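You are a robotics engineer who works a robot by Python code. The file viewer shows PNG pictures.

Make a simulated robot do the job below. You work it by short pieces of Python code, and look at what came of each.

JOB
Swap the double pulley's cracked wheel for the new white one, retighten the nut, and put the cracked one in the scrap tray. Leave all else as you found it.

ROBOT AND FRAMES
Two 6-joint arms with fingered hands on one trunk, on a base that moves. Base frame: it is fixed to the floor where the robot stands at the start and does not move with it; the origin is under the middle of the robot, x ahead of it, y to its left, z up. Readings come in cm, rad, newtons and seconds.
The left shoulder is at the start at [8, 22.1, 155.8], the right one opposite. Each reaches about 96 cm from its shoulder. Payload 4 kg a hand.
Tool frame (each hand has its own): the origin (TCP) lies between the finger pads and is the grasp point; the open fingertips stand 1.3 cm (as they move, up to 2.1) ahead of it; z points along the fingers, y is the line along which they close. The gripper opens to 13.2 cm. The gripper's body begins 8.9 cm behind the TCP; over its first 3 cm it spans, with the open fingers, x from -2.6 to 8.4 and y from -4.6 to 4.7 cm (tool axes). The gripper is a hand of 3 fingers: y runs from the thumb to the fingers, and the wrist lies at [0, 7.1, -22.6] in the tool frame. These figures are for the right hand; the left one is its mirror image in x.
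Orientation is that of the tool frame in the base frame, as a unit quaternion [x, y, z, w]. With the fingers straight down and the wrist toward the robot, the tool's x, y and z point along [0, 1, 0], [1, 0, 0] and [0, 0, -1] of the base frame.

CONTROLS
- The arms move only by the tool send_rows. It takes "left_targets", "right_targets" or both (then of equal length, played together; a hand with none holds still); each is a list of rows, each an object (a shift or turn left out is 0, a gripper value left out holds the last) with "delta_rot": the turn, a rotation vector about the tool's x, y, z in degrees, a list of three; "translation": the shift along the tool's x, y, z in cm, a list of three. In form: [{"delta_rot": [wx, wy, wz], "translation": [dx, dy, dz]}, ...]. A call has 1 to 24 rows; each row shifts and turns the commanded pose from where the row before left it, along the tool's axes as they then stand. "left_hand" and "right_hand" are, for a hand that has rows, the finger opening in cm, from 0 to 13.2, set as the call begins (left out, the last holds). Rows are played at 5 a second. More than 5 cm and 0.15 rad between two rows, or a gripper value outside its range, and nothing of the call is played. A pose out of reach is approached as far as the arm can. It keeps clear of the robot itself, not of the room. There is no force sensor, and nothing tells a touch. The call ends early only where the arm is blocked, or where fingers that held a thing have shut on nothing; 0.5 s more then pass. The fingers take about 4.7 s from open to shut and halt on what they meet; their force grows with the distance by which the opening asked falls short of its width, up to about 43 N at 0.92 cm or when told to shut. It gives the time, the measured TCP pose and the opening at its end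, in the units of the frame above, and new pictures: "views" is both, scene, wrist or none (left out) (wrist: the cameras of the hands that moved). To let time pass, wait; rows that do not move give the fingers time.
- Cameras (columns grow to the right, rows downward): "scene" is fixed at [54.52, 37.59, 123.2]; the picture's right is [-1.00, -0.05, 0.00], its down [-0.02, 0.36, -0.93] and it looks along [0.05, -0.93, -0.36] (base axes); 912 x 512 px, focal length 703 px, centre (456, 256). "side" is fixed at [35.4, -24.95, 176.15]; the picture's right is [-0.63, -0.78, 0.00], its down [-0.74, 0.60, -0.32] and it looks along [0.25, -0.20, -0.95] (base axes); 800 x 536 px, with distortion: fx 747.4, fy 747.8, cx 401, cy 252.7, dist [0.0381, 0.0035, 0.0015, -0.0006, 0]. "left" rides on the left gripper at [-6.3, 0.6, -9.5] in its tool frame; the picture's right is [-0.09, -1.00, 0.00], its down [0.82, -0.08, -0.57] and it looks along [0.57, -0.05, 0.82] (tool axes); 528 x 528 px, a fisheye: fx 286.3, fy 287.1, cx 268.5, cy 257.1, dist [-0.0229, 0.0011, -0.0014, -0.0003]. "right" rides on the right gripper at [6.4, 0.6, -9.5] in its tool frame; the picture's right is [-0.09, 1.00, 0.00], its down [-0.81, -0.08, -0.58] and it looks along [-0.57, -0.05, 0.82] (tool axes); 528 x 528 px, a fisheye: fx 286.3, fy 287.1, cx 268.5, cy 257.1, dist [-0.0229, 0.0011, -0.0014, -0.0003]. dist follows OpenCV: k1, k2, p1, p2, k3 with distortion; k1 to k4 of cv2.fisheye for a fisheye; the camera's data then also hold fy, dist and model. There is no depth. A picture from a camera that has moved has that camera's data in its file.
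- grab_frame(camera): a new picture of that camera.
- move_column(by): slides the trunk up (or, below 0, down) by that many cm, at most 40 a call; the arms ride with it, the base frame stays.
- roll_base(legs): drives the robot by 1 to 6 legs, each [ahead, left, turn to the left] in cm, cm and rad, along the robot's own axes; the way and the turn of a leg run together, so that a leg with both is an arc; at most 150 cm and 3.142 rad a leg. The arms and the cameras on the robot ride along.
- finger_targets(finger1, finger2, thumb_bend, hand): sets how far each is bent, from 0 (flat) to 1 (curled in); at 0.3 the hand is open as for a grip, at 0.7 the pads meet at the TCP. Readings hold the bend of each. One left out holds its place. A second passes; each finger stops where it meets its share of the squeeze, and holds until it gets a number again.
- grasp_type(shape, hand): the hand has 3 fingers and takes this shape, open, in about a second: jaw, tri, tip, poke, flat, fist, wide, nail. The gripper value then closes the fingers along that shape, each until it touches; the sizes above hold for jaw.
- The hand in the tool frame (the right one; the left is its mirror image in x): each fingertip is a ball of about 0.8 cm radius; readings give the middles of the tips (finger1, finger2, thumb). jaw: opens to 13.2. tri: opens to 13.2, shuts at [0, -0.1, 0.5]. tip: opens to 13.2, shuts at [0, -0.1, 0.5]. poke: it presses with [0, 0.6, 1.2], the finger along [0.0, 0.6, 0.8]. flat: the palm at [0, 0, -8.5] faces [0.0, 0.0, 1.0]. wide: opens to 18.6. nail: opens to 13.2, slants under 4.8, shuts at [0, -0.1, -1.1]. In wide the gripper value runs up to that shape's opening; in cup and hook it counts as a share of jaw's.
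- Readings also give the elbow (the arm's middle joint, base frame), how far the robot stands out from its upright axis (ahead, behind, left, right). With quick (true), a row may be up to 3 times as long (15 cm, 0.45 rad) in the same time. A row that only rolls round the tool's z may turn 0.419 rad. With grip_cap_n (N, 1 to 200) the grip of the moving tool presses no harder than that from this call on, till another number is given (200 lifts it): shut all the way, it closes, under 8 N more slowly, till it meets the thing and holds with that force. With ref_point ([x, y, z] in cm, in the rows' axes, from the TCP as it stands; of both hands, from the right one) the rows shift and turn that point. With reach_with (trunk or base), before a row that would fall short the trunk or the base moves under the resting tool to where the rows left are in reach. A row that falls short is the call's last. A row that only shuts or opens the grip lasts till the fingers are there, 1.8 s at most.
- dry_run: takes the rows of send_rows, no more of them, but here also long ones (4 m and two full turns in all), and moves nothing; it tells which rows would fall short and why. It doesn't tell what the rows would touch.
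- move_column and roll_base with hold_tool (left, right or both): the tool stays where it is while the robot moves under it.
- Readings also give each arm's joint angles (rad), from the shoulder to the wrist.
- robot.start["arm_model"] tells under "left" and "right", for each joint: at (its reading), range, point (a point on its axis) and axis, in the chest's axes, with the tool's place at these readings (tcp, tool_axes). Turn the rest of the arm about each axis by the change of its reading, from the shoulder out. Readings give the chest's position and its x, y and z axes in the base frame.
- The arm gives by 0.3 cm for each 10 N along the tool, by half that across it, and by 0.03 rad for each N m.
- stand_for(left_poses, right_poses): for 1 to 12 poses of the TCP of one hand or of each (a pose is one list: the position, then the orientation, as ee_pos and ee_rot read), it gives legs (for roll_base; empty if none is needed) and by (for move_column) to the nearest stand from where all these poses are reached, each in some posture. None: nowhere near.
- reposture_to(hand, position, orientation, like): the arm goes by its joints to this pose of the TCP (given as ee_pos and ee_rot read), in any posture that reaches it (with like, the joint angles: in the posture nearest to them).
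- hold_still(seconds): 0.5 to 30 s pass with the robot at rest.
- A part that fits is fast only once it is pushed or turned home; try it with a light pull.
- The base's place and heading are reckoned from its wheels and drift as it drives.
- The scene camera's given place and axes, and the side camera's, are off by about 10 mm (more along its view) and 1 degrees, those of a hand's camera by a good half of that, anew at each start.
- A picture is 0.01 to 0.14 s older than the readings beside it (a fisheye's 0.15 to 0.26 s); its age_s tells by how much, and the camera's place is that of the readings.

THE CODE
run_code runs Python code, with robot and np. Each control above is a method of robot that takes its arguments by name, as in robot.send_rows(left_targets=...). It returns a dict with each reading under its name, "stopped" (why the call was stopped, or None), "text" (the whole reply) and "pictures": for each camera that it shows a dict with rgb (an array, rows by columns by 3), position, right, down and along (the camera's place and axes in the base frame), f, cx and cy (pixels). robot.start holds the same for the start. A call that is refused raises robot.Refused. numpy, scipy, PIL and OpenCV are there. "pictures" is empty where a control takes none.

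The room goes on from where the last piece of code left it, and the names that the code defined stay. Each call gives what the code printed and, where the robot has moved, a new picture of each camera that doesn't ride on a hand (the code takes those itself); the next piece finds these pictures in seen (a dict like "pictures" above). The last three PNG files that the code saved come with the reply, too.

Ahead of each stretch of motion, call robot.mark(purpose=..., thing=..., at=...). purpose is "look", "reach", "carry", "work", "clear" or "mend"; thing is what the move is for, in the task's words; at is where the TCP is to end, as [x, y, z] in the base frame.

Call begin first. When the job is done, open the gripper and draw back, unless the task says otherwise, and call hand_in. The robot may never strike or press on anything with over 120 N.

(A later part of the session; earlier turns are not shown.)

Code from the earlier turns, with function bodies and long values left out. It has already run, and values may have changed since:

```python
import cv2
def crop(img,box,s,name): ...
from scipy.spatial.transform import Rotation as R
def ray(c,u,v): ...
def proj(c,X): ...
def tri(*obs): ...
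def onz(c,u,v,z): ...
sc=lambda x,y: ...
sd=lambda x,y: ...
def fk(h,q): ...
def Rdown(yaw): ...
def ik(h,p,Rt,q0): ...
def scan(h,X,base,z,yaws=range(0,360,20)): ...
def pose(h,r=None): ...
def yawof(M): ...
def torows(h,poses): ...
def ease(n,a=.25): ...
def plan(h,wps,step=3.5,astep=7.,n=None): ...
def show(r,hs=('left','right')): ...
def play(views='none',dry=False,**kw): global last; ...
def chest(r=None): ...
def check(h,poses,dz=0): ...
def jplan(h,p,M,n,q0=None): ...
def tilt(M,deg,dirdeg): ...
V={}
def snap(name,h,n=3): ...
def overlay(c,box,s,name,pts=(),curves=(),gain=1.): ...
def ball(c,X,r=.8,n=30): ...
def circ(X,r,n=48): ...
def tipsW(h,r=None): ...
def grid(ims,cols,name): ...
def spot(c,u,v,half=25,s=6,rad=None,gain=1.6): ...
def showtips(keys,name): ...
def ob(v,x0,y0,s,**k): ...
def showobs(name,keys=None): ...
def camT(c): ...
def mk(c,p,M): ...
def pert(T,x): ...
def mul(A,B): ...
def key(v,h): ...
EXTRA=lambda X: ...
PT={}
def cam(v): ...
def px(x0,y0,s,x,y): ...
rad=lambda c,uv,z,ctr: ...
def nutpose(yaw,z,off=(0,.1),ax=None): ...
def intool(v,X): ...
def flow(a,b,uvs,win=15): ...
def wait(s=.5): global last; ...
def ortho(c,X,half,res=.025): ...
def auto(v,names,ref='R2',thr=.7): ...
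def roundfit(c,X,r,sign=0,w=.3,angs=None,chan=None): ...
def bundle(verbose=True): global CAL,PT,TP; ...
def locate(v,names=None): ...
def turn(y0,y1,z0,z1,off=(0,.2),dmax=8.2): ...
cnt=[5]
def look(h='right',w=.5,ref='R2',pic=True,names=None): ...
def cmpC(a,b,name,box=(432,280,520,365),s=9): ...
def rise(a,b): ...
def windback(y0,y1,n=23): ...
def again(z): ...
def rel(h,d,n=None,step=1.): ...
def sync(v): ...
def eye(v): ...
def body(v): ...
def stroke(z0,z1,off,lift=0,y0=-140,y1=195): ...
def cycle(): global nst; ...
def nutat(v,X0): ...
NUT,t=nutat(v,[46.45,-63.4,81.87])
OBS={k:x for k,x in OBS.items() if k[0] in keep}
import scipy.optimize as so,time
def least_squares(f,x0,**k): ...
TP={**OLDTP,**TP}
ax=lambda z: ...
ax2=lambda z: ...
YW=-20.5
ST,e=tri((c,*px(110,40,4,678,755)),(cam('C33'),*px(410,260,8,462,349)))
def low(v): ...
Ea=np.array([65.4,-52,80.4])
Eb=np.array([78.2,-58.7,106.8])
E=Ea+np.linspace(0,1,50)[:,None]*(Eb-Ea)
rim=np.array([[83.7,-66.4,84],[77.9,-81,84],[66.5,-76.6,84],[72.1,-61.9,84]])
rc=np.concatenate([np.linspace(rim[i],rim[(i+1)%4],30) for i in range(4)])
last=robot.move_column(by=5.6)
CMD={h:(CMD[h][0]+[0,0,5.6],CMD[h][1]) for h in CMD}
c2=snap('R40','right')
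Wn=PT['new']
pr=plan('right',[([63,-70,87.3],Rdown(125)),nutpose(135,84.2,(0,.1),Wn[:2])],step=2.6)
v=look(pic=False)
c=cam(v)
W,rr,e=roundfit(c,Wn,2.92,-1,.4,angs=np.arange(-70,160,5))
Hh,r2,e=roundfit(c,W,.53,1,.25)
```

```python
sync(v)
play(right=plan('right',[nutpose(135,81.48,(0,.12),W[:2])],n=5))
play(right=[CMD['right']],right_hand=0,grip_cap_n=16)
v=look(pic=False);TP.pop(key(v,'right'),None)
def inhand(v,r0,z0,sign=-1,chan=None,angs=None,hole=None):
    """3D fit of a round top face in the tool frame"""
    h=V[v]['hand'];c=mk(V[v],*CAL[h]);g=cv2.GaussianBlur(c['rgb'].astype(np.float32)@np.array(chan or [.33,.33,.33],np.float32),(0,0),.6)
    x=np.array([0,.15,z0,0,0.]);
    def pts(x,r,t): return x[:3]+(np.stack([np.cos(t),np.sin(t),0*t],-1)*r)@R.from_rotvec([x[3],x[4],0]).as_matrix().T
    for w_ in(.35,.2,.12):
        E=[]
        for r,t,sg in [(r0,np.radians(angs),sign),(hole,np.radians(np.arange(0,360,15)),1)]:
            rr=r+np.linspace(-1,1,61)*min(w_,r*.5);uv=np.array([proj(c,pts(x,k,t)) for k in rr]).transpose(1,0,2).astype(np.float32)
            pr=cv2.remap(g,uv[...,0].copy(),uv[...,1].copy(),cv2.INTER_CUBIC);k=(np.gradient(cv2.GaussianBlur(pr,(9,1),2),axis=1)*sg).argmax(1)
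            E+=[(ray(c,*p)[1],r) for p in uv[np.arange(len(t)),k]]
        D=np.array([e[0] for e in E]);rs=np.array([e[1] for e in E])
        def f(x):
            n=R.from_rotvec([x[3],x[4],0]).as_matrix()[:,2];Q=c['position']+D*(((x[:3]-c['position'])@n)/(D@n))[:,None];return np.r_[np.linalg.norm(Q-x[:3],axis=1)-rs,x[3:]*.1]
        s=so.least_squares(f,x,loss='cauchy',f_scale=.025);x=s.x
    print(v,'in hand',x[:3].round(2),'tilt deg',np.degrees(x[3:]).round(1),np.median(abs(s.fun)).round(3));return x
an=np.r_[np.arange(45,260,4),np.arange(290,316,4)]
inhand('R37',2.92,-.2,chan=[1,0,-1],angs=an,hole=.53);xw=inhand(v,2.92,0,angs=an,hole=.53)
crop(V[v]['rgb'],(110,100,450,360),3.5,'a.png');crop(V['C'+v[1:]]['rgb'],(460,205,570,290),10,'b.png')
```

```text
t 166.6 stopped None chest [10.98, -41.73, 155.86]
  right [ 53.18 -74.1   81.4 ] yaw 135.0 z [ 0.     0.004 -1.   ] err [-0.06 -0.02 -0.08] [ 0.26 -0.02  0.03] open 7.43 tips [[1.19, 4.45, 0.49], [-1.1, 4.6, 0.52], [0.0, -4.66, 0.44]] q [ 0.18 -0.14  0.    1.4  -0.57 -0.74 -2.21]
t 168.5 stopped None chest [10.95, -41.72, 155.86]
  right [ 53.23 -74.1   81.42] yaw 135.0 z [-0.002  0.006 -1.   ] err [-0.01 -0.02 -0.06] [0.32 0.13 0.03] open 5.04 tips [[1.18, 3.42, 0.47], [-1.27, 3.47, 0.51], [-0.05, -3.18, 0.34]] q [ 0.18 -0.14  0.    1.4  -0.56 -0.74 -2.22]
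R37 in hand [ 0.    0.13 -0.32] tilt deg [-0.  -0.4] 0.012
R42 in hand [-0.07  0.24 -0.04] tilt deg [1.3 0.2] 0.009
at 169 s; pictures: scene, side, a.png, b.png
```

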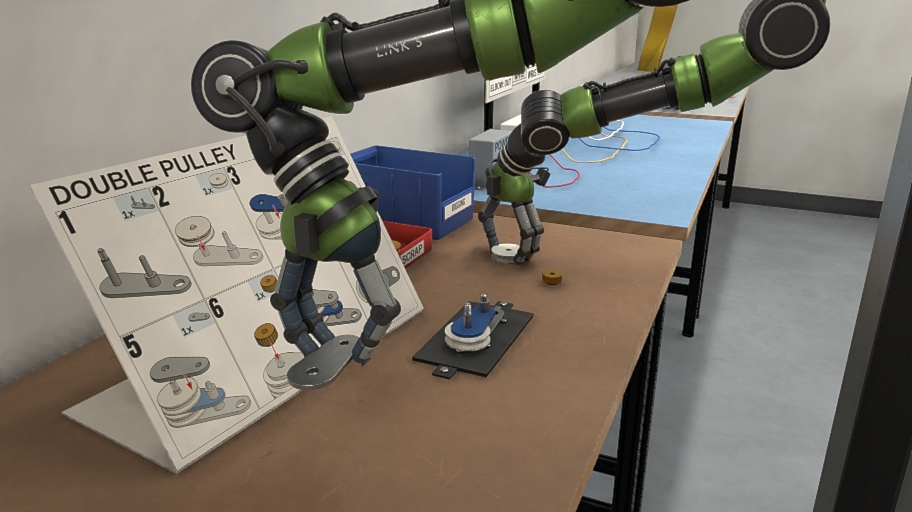

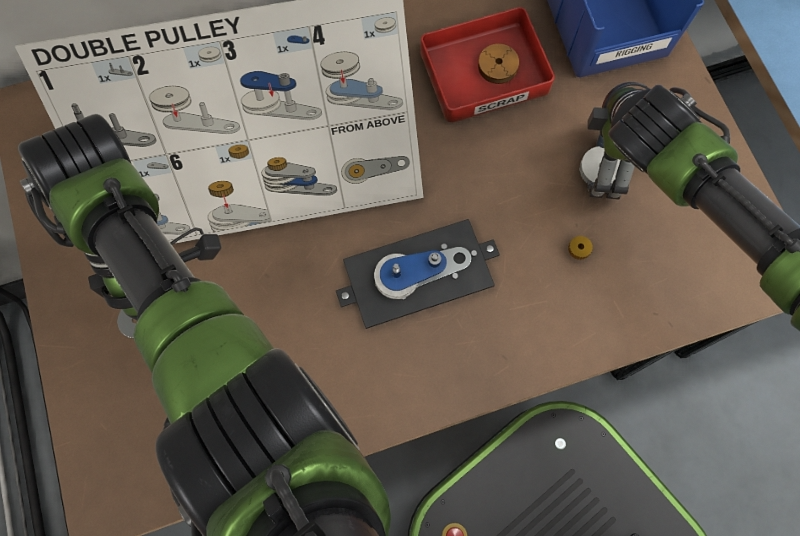

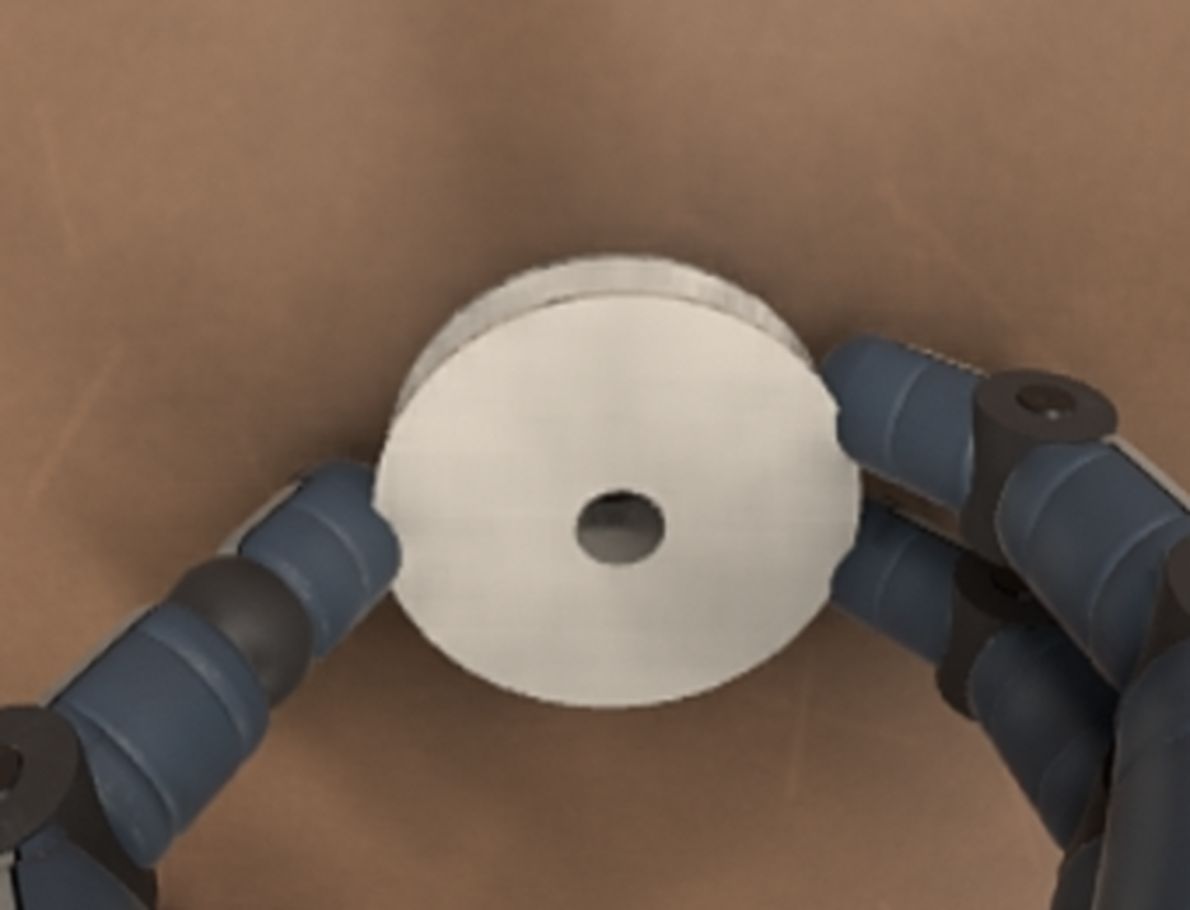

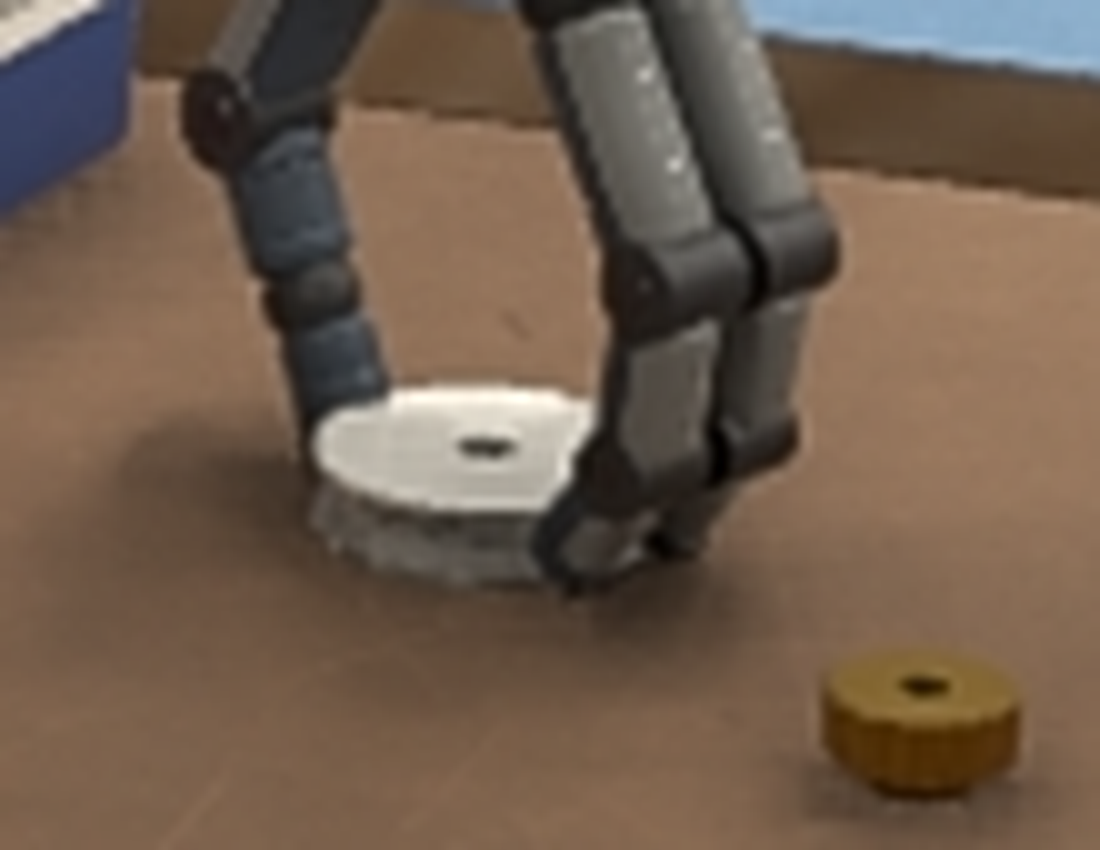

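```python
robot.mark(purpose='carry',thing='new white wheel',at=[58.8,-41.9,84.4])
p0=CMD['right'][0]
pr=plan('right',[(p0+[0,.2,1.8],Rdown(135)),([55.5,-60,87.8],Rdown(147)),([58.3,-45,89],Rdown(158)),nutpose(159.5,88.25,xw[:2],ST[:2])],step=[1.2,3,3,1.6]);check('right',pr)
play(right=pr);v=look(ref='R33',pic=False);xw=inhand(v,2.92,0,angs=an,hole=.53);eye(v)
def gap(v,x,depth):
    p,M=cam(v)['T'];n=R.from_rotvec([x[3],x[4],0]).as_matrix()[:,2];B=p+M@(x[:3]+n*depth);print('bottom centre',B.round(2),'minus stud',(B-ST).round(2),'axis',(M@n).round(3));return B-ST
g=gap(v,xw,1.35)
p,M=cam(v)['T']
cmpC('R37',v,'a.png',(140,20,420,330),2.8);overlay(cam('C'+v[1:]),(420,260,530,360),9,'b.png',curves=[circ(p+M@xw[:3],2.92),circ(p+M@xw[:3],.53,16)],pts=[ST])
grid([spot(V[k],*proj(cam(k),ST)[0],half=12,s=16) for k in('S38','C38')],2,'c.png')
```

```text
right n 17 max err 0.000 elbow min 1.33 j5 max 1.11 j6 -2.28 -1.96 end [-0.63  0.11  0.    1.33 -0.64 -1.1  -1.96]
t 172.8 stopped None chest [11.05, -41.58, 155.89]
  right [ 58.81 -41.96  88.3 ] yaw 159.2 z [-0.001  0.004 -1.   ] err [ 0.01 -0.03  0.05] [ 0.25  0.04 -0.28] open 5.03 tips [[1.18, 3.42, 0.47], [-1.27, 3.47, 0.51], [-0.05, -3.18, 0.34]] q [-0.63  0.1   0.    1.34 -0.64 -1.1  -1.96]
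R43 tcp [ 58.78 -41.97  88.26] vs reading [-0.06 -0.01  0.03] vs cmd [-0.02 -0.04  0.01] z [ 0.     0.004 -1.   ] yaw 159.4 n 4 maxres 0.4
R43 in hand [-0.06  0.23 -0.05] tilt deg [1.1 0.2] 0.01
R43 eye u,w -0.01 -0.05 0.82 0.011
bottom centre [ 58.61 -41.84  86.96] minus stud [ 0.01 -0.06  0.64] axis [ 0.017 -0.005 -1.   ]
at 173 s; pictures: scene, side, a.png, b.png, c.png
```

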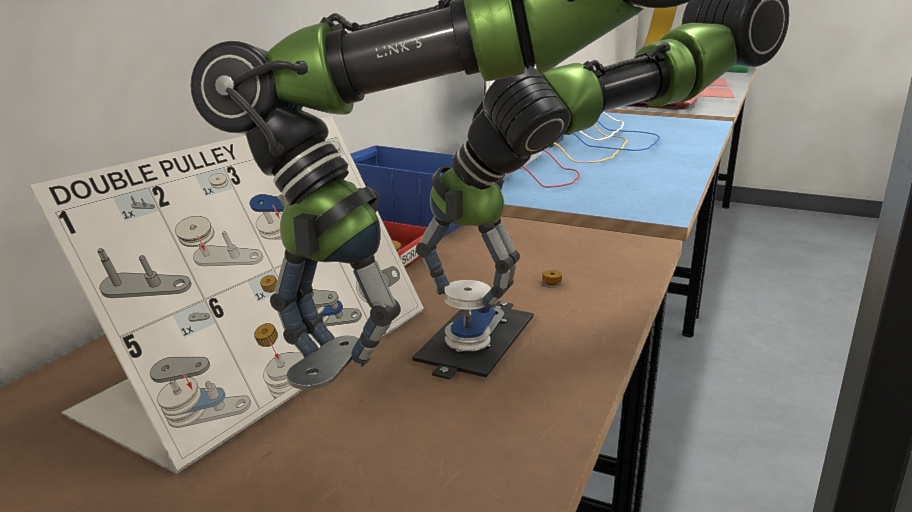

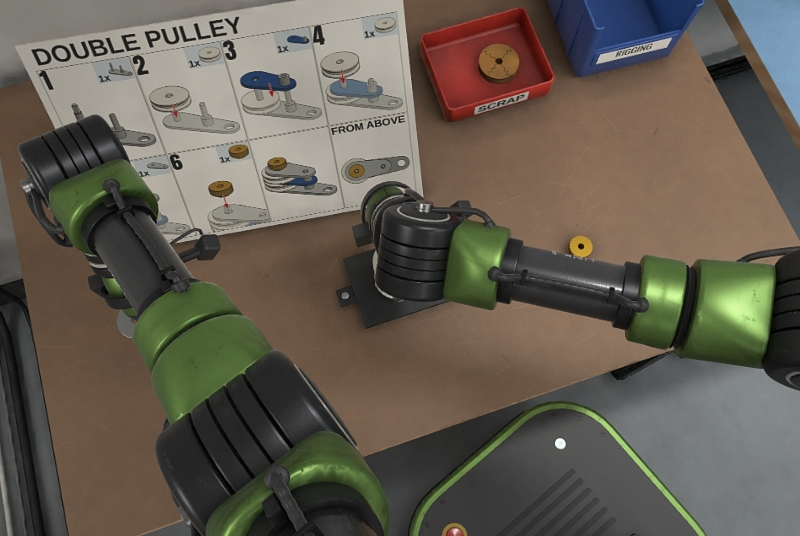

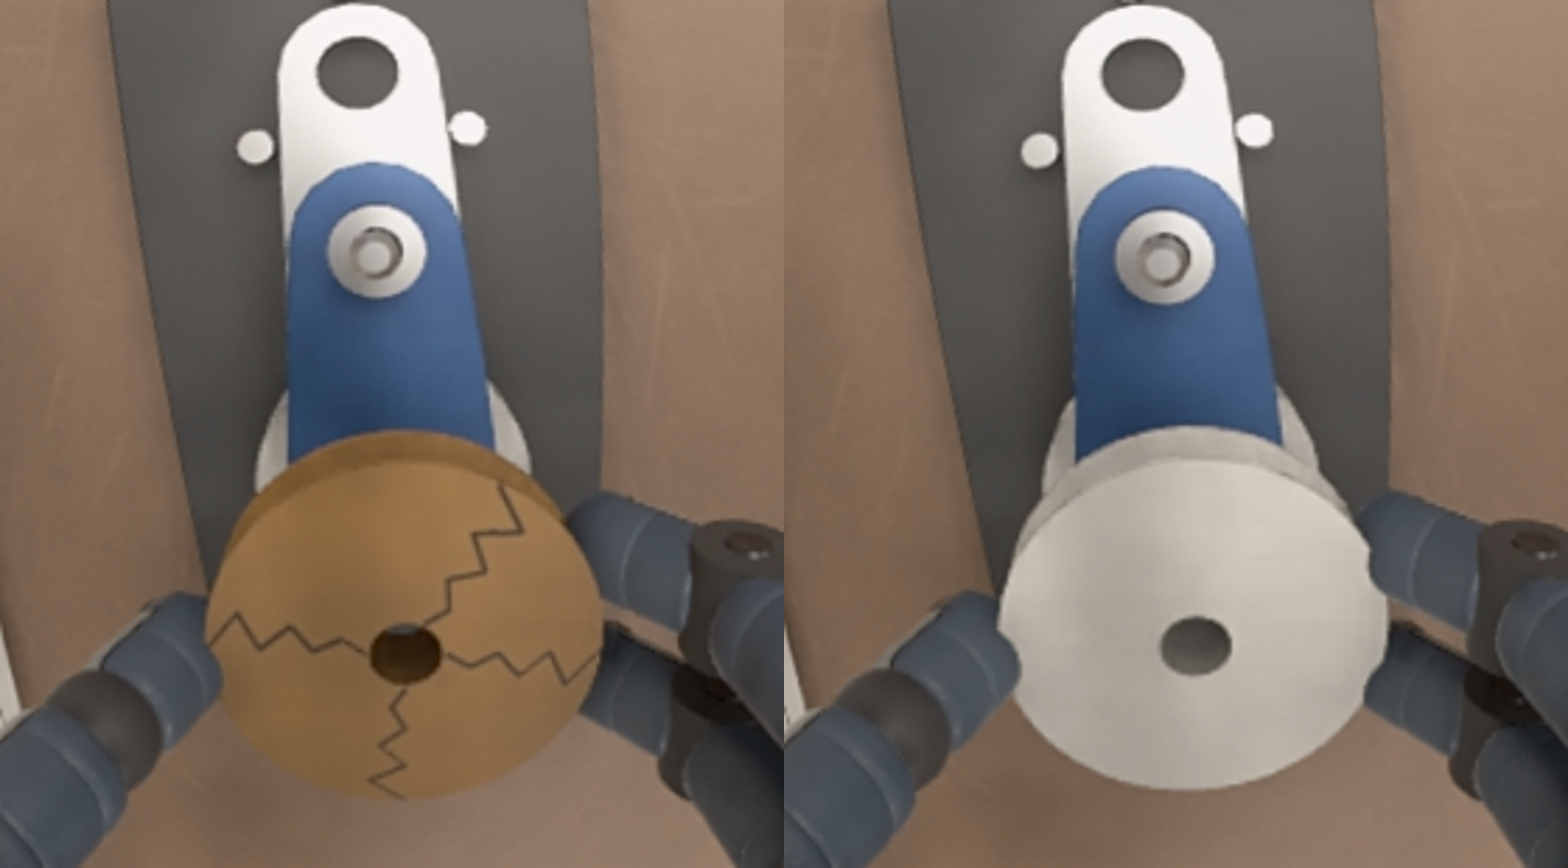

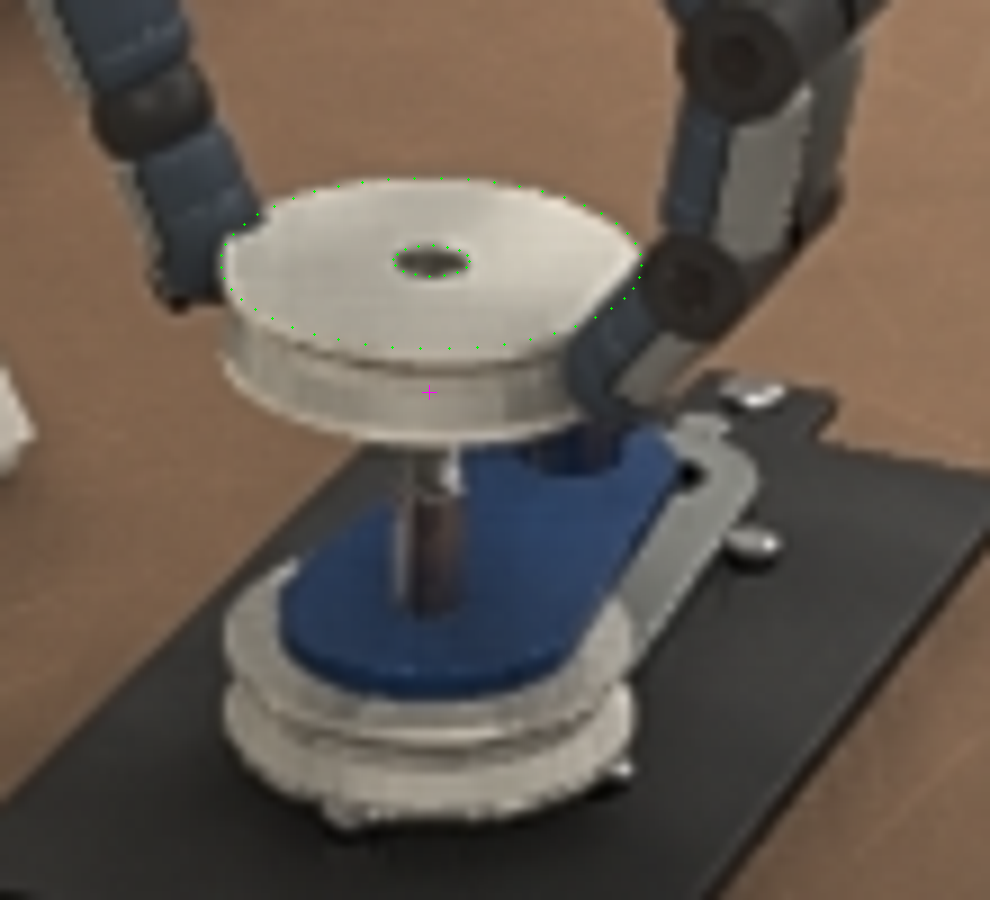

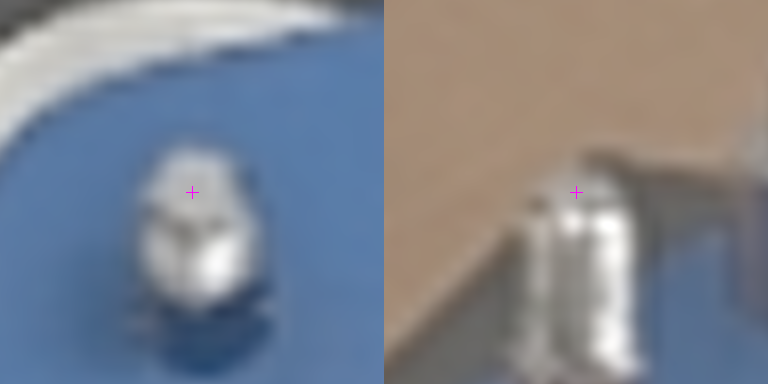

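```python
sync(v);p0,M0=CMD['right'];d=np.r_[-g[:2],0]
play(right=plan('right',[(p0+d-[0,0,.4],M0),(p0+d-[0,0,2.1],M0)],step=.45));v=look(ref='R33',pic=False);xw=inhand(v,2.92,0,angs=an,hole=.53);eye(v);g=gap(v,xw,1.35);low(v)
crop(V[v]['rgb'],(180,140,400,330),5,'a.png');crop(V['C'+v[1:]]['rgb'],(420,260,530,360),9,'b.png')
```

```text
t 175.0 stopped None chest [11.05, -41.58, 155.89]
  right [ 58.8  -41.91  86.3 ] yaw 159.2 z [-0.     0.007 -1.   ] err [ 0.03 -0.    0.14] [ 0.16  0.03 -0.13] open 5.03 tips [[1.18, 3.42, 0.47], [-1.27, 3.47, 0.51], [-0.05, -3.18, 0.34]] q [-0.63  0.12  0.    1.25 -0.66 -1.05 -1.91]
R44 tcp [ 58.81 -41.93  86.1 ] vs reading [ 0.01 -0.04 -0.03] vs cmd [ 0.03 -0.02 -0.07] z [ 0.     0.006 -1.   ] yaw 159.4 n 3 maxres 0.3
R44 in hand [-0.07  0.23 -0.04] tilt deg [1.1 0. ] 0.01
R44 eye u,w -0.01 -0.04 0.81 0.008
bottom centre [ 58.64 -41.78  84.79] minus stud [ 0.04 -0.   -1.53] axis [ 0.018 -0.001 -1.   ]
R44 lower wheel lift 0.00
at 175 s; pictures: scene, side, a.png, b.png
```

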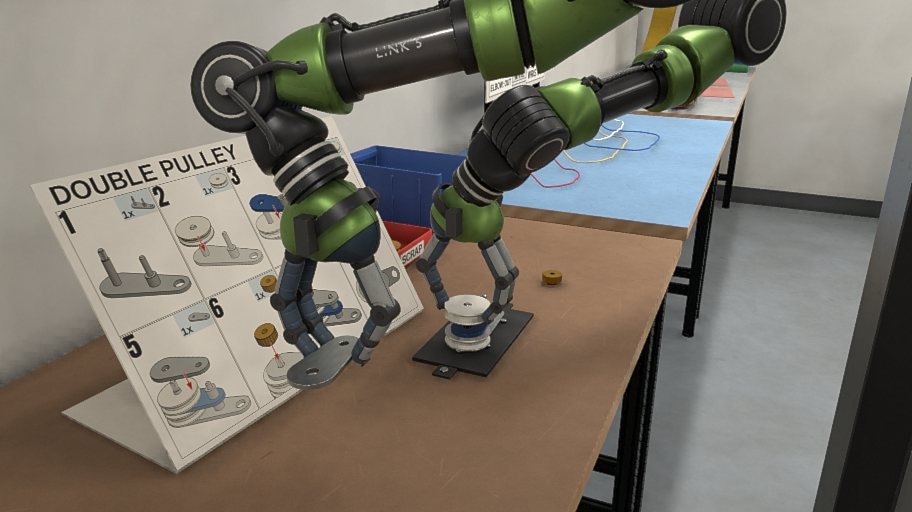

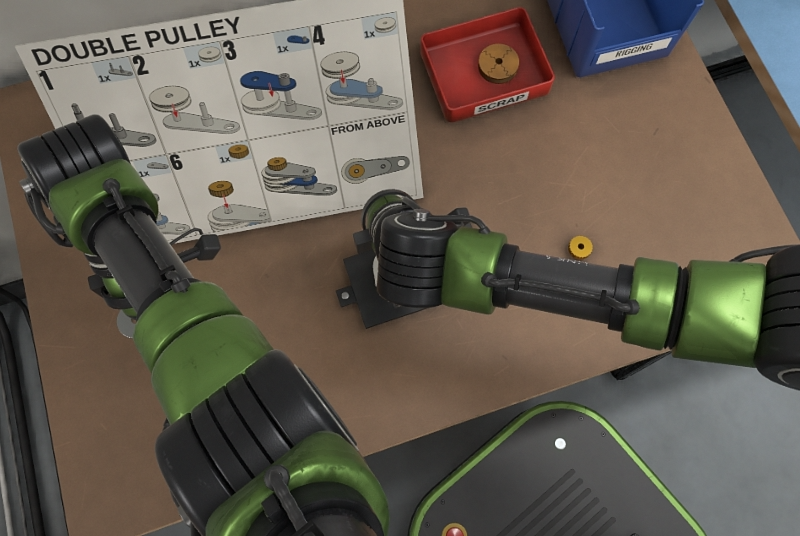

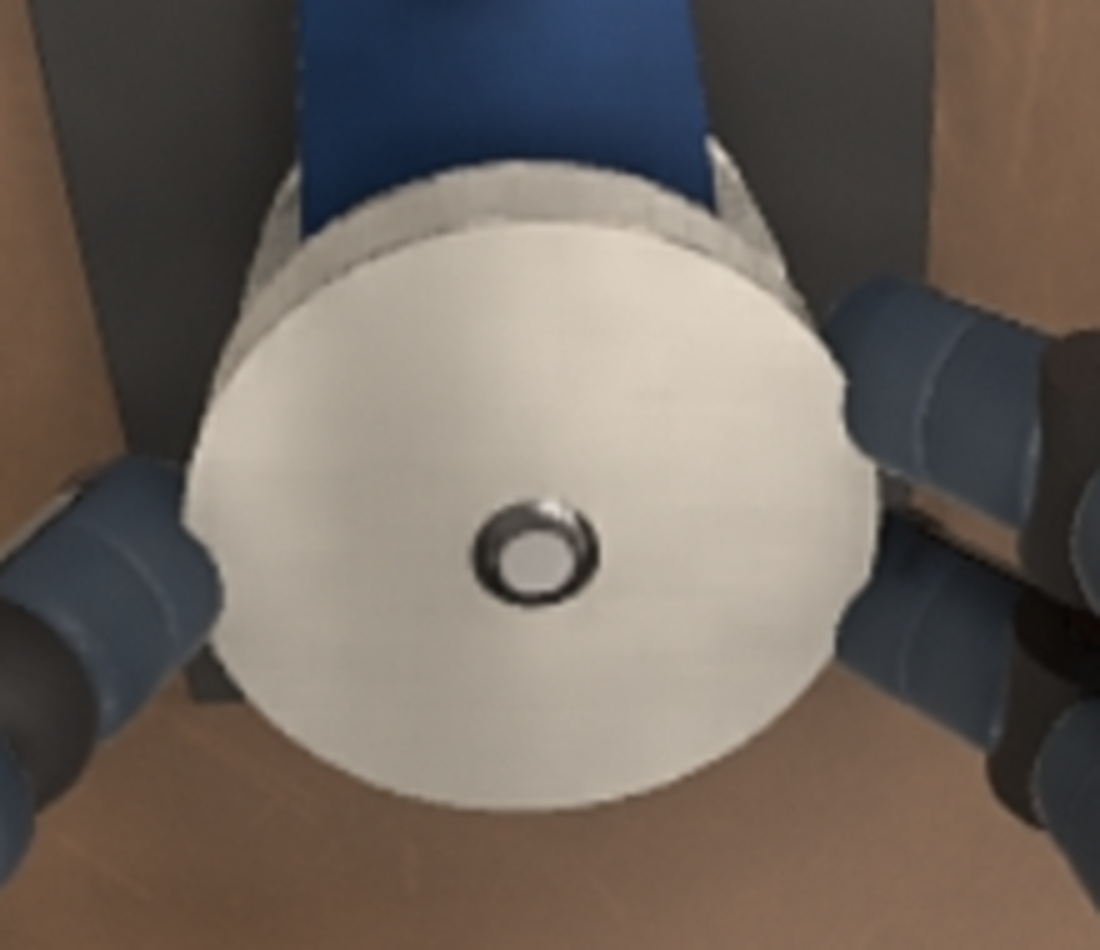

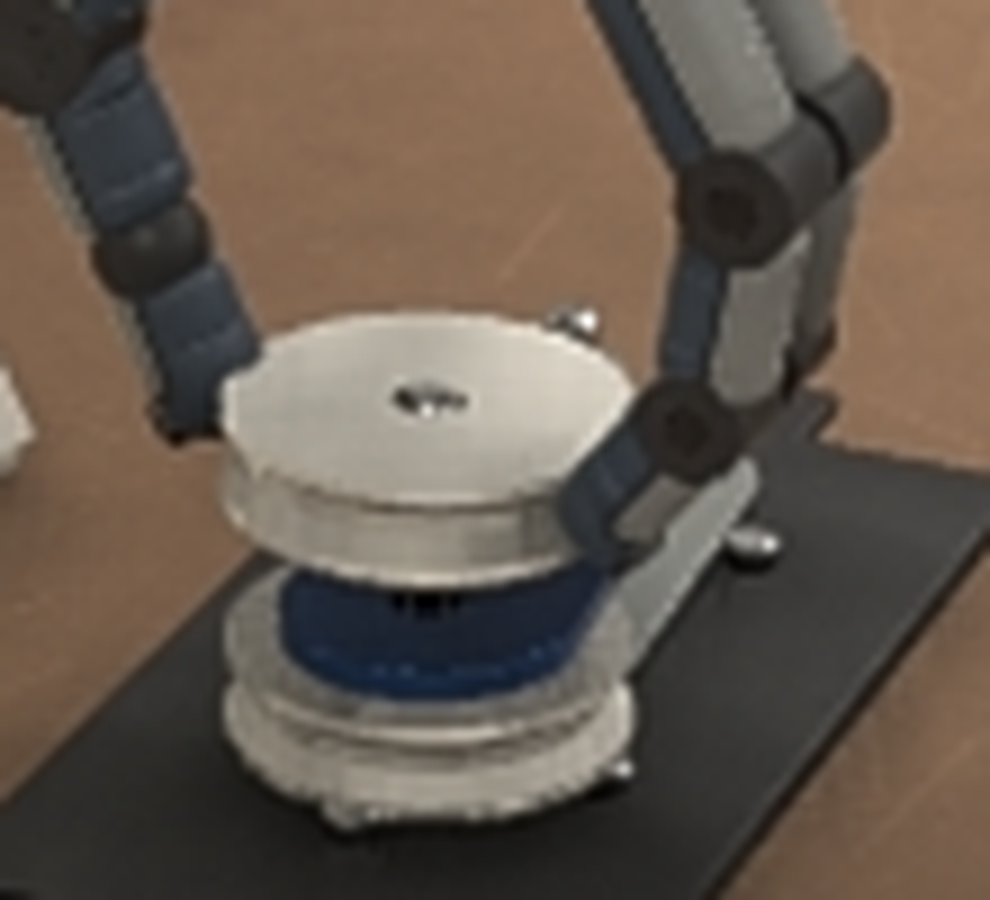

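```python
sync(v)
r=play(right=rel('right',[-.03,0,-.7],n=3))
if r['right_ee_pos'][2]-CMD['right'][0][2]<.3:
    r=play(right=rel('right',[0,0,-1.02],n=4))
v=look(ref='R33',pic=False);xw=inhand(v,2.92,0,angs=an,hole=.53);eye(v);g=gap(v,xw,1.35);low(v)
crop(V[v]['rgb'],(180,140,400,330),5,'a.png');cmpC('C34','C'+v[1:],'b.png')
```

```text
t 176.4 stopped None chest [11.06, -41.58, 155.89]
  right [ 58.82 -42.03  85.45] yaw 159.2 z [-0.     0.007 -1.   ] err [ 0.04 -0.1   0.05] [ 0.08  0.01 -0.2 ] open 5.03 tips [[1.18, 3.42, 0.47], [-1.27, 3.47, 0.51], [-0.05, -3.18, 0.34]] q [-0.63  0.13  0.    1.23 -0.67 -1.03 -1.89]
t 177.6 stopped None chest [11.05, -41.58, 155.89]
  right [ 58.86 -41.83  84.5 ] yaw 159.2 z [ 0.003  0.007 -1.   ] err [0.08 0.1  0.12] [ 0.05 -0.15 -0.2 ] open 4.98 tips [[1.22, 3.33, 0.54], [-1.23, 3.42, 0.49], [0.01, -3.25, 0.43]] q [-0.63  0.14  0.    1.18 -0.69 -1.   -1.86]
R45 tcp [ 58.77 -41.86  84.39] vs reading [-0.   -0.   -0.03] vs cmd [-0.01  0.07  0.01] z [ 0.002  0.007 -1.   ] yaw 159.3 n 4 maxres 0.5
R45 in hand [-0.04  0.11 -0.08] tilt deg [0.2 1. ] 0.013
R45 eye u,w -0.04 -0.04 0.82 0.008
bottom centre [ 58.68 -41.8   83.12] minus stud [ 0.08 -0.02 -3.2 ] axis [-0.001 -0.011 -1.   ]
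R45 lower wheel lift -0.02
at 178 s; pictures: scene, side, a.png, b.png
```

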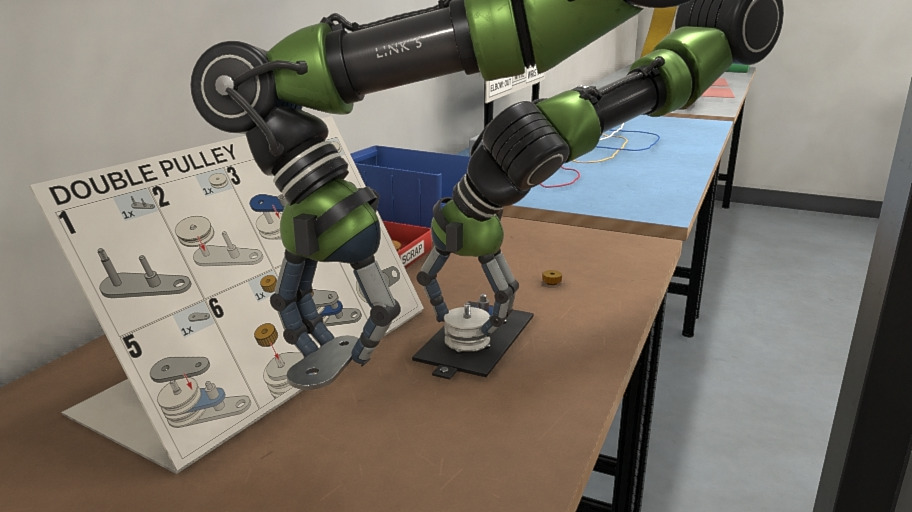

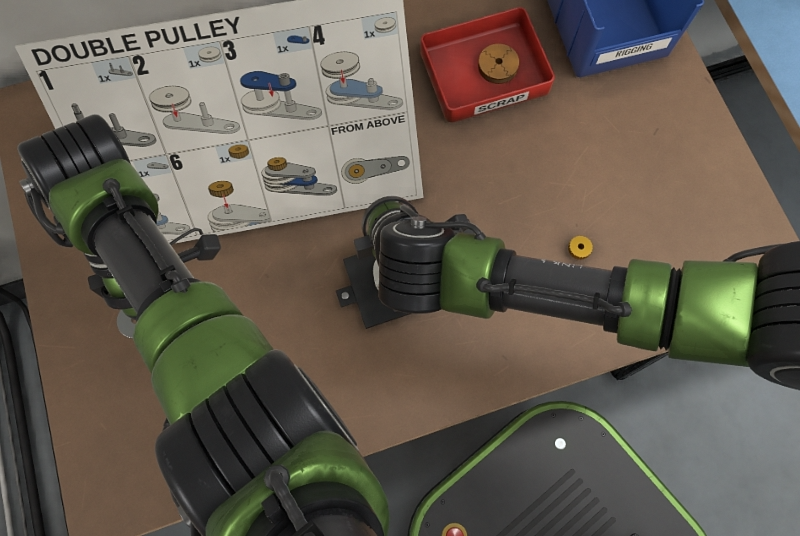

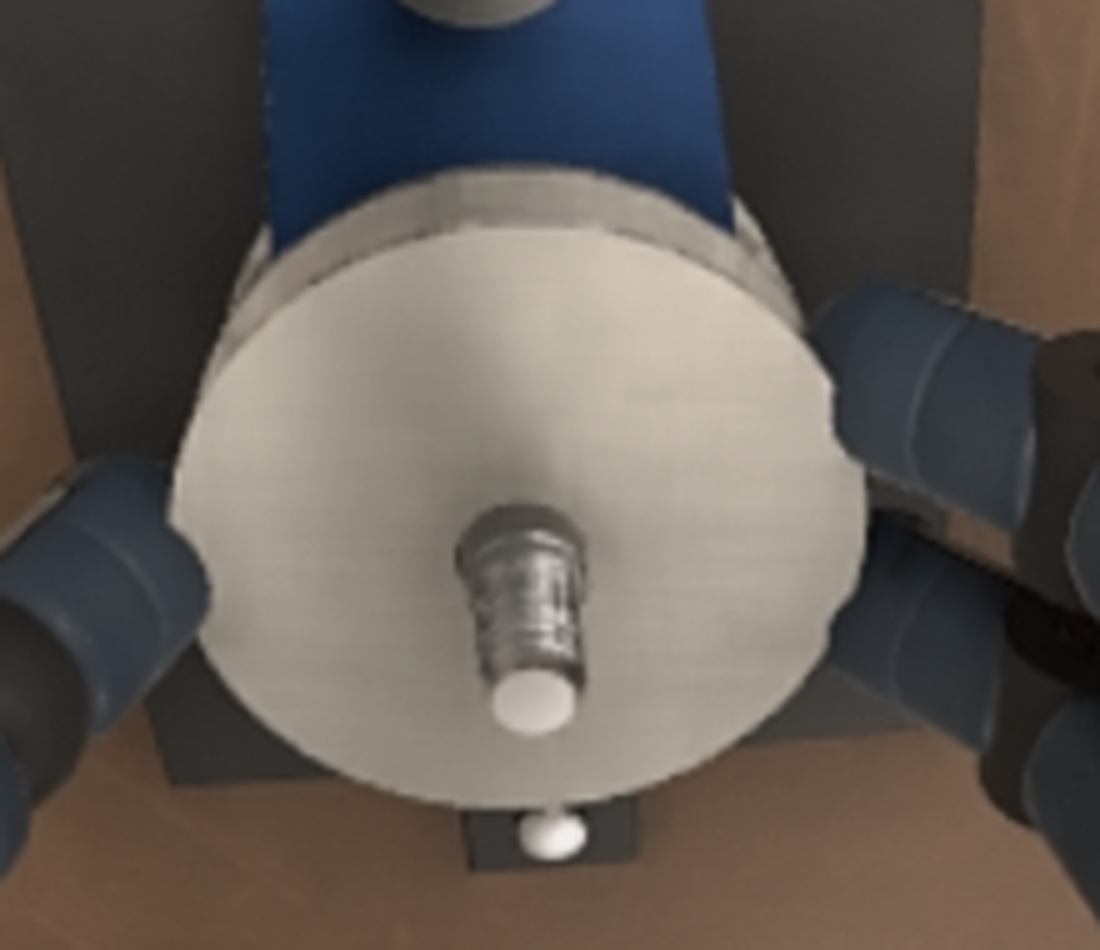

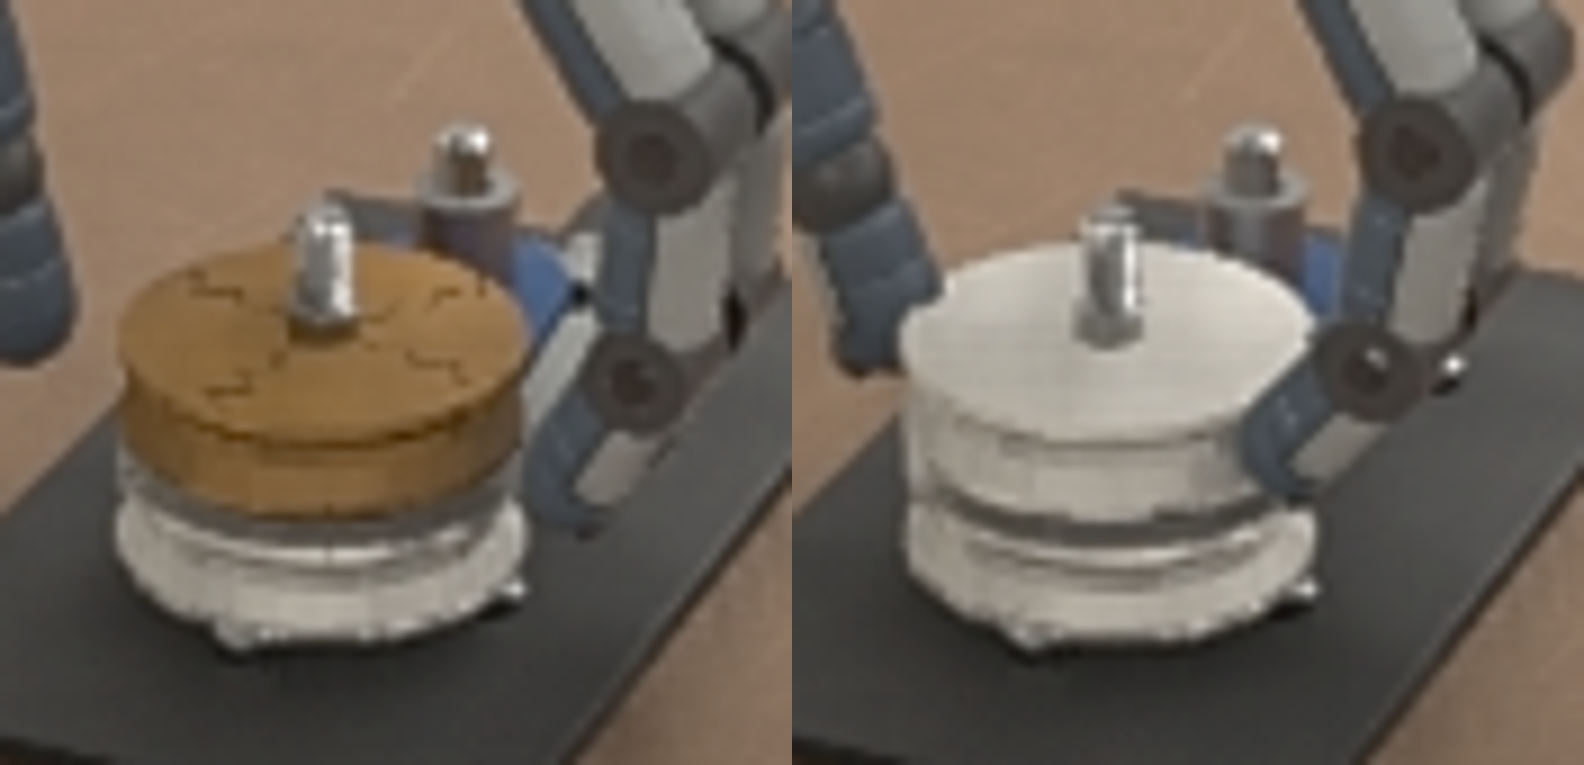

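```python
robot.mark(purpose='clear',thing='new white wheel',at=[58.7,-41.9,88.3])
play(right=[CMD['right']],right_hand=7.2)
play(right=plan('right',[(CMD['right'][0]+[0,0,3.9],Rdown(159.5))],n=4));v=look(ref='R33',pic=False);sync(v);eye(v);vS=v
for k in('R33',v):
    print(k,roundfit(cam(k),ST,.29,0,.12),roundfit(cam(k),[56.72,-46.65,84.62],.86,-1,.2,chan=[1,0,0]))
cmpC('R33',v,'c.png',(200,70,350,270),5)
robot.mark(purpose='carry',thing='top plate of the pulley',at=[57.1,-45.9,85.15])
CMD['left']=pose('left')
pr=plan('right',[([52,-53,88.3],Rdown(153)),nutpose(145,85,(0,.15),NUT[:2])],n=12);check('right',pr)
pl=plan('left',[([63.5,-31,89.5],Rdown(YW)),([57.1,-45.9,87.8],Rdown(YW))],n=14);check('left',pl)
pr=pr+[pr[-1]]*6;pl=[CMD['left']]*4+pl
d=robot.dry_run(left_targets=torows('left',pl),right_targets=torows('right',pr));print(d['text']);assert 'fall short' not in d['text']
play(left=pl,right=pr,right_hand=4.7)
v=look('left',ref='L28',pic=False);eye(v)
cmpC('L32',v,'a.png',(130,60,410,360),2.8);cmpC('C32','C'+v[1:],'b.png',(430,260,520,360),9)
print(flow(V['L32'],V[v],[px(110,60,3.5,582,592),px(110,60,3.5,541,909)],win=31))
```

```text
t 179.2 stopped None chest [11.05, -41.58, 155.89]
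  right [ 58.82 -41.82  84.46] yaw 159.2 z [-0.     0.007 -1.   ] err [0.04 0.11 0.08] [ 0.08  0.01 -0.2 ] open 7.14 tips [[1.26, 4.28, 0.5], [-1.18, 4.41, 0.51], [0.0, -4.43, 0.39]] q [-0.63  0.14  0.    1.18 -0.69 -1.   -1.86]
t 180.5 stopped None chest [11.04, -41.58, 155.89]
  right [ 58.76 -41.79  88.36] yaw 159.4 z [-0.001 -0.003 -1.   ] err [-0.02  0.14  0.08] [-0.16  0.03 -0.12] open 7.12 tips [[1.26, 4.28, 0.5], [-1.18, 4.41, 0.51], [0.0, -4.43, 0.39]] q [-0.64  0.11  0.    1.34 -0.65 -1.11 -1.95]
R46 tcp [ 58.73 -41.85  88.35] vs reading [-0.04 -0.03  0.07] vs cmd [-0.04  0.08  0.07] z [-0.001 -0.004 -1.   ] yaw 159.5 n 7 maxres 1.0
R46 eye u,w -0.03 -0.03 0.82 0.01
R33 (array([ 58.6227701 , -41.77162557,  86.32      ]), np.float64(0.30355020553085543), np.float64(0.015937680670756738)) (array([ 56.71069459, -46.64904553,  84.62      ]), np.float64(0.8008912234404715), np.float64(0.007602133951211731))
R46 (array([ 58.60514683, -41.82748323,  86.32      ]), np.float64(0.3692630407691857), np.float64(0.014145078540263312)) (array([ 56.7335102 , -46.62739866,  84.62      ]), np.float64(0.8044873579712507), np.float64(0.007303925675742229))
right n 12 max err 0.000 elbow min 1.36 j5 max 1.12 j6 -2.06 -1.96 end [-0.19 -0.36  0.    1.69 -0.62 -0.9  -2.06]
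left n 14 max err 0.000 elbow min 0.66 j5 max 2.00 j6 -0.34 0.21 end [-0.57  0.55  0.    0.66  0.14 -1.9   0.21]
every row is in reach
left fingertips at the last pose, as now bent (base frame): [[58.6, -47.8, 87.3], [59.7, -45.6, 87.3], [54.8, -45.1, 87.3]]
right fingertips at the last pose, as now bent (base frame): [[42.5, -62.1, 84.4], [43.8, -60.1, 84.4], [50.4, -66.1, 84.6]]
t 185.8 stopped None chest [10.79, -41.67, 155.82]
  left [ 57.08 -45.84  87.74] yaw -20.2 z [-0.002 -0.004 -1.   ] err [-0.02  0.06 -0.06] [-0.22  0.12  0.3 ] open 2.9 tips [[-1.19, 2.06, 0.61], [1.17, 2.31, 0.57], [0.01, -2.43, 0.42]] q [-0.56  0.53  0.    0.7   0.15 -1.91  0.21]
  right [ 46.66 -63.58  84.96] yaw 145.2 z [ 0.006 -0.003 -1.   ] err [ 0.04 -0.09 -0.04] [-0.2  -0.36  0.18] open 4.68 tips [[1.19, 3.06, 0.46], [-1.15, 3.06, 0.47], [-0.04, -3.23, 0.34]] q [-0.2  -0.36  0.    1.69 -0.64 -0.9  -2.04]
L47 tcp [ 57.19 -45.88  87.69] vs reading [0.11 0.   0.  ] vs cmd [ 0.09  0.02 -0.11] z [-0.001 -0.004 -1.   ] yaw -20.6 n 8 maxres 2.6
L47 eye u,w -0.05 -0.03 0.79 0.015
[[ 1.1119995   0.13731384]
 [ 1.0283813  -0.21365356]]
at 186 s; pictures: scene, side, c.png, a.png, b.png
```

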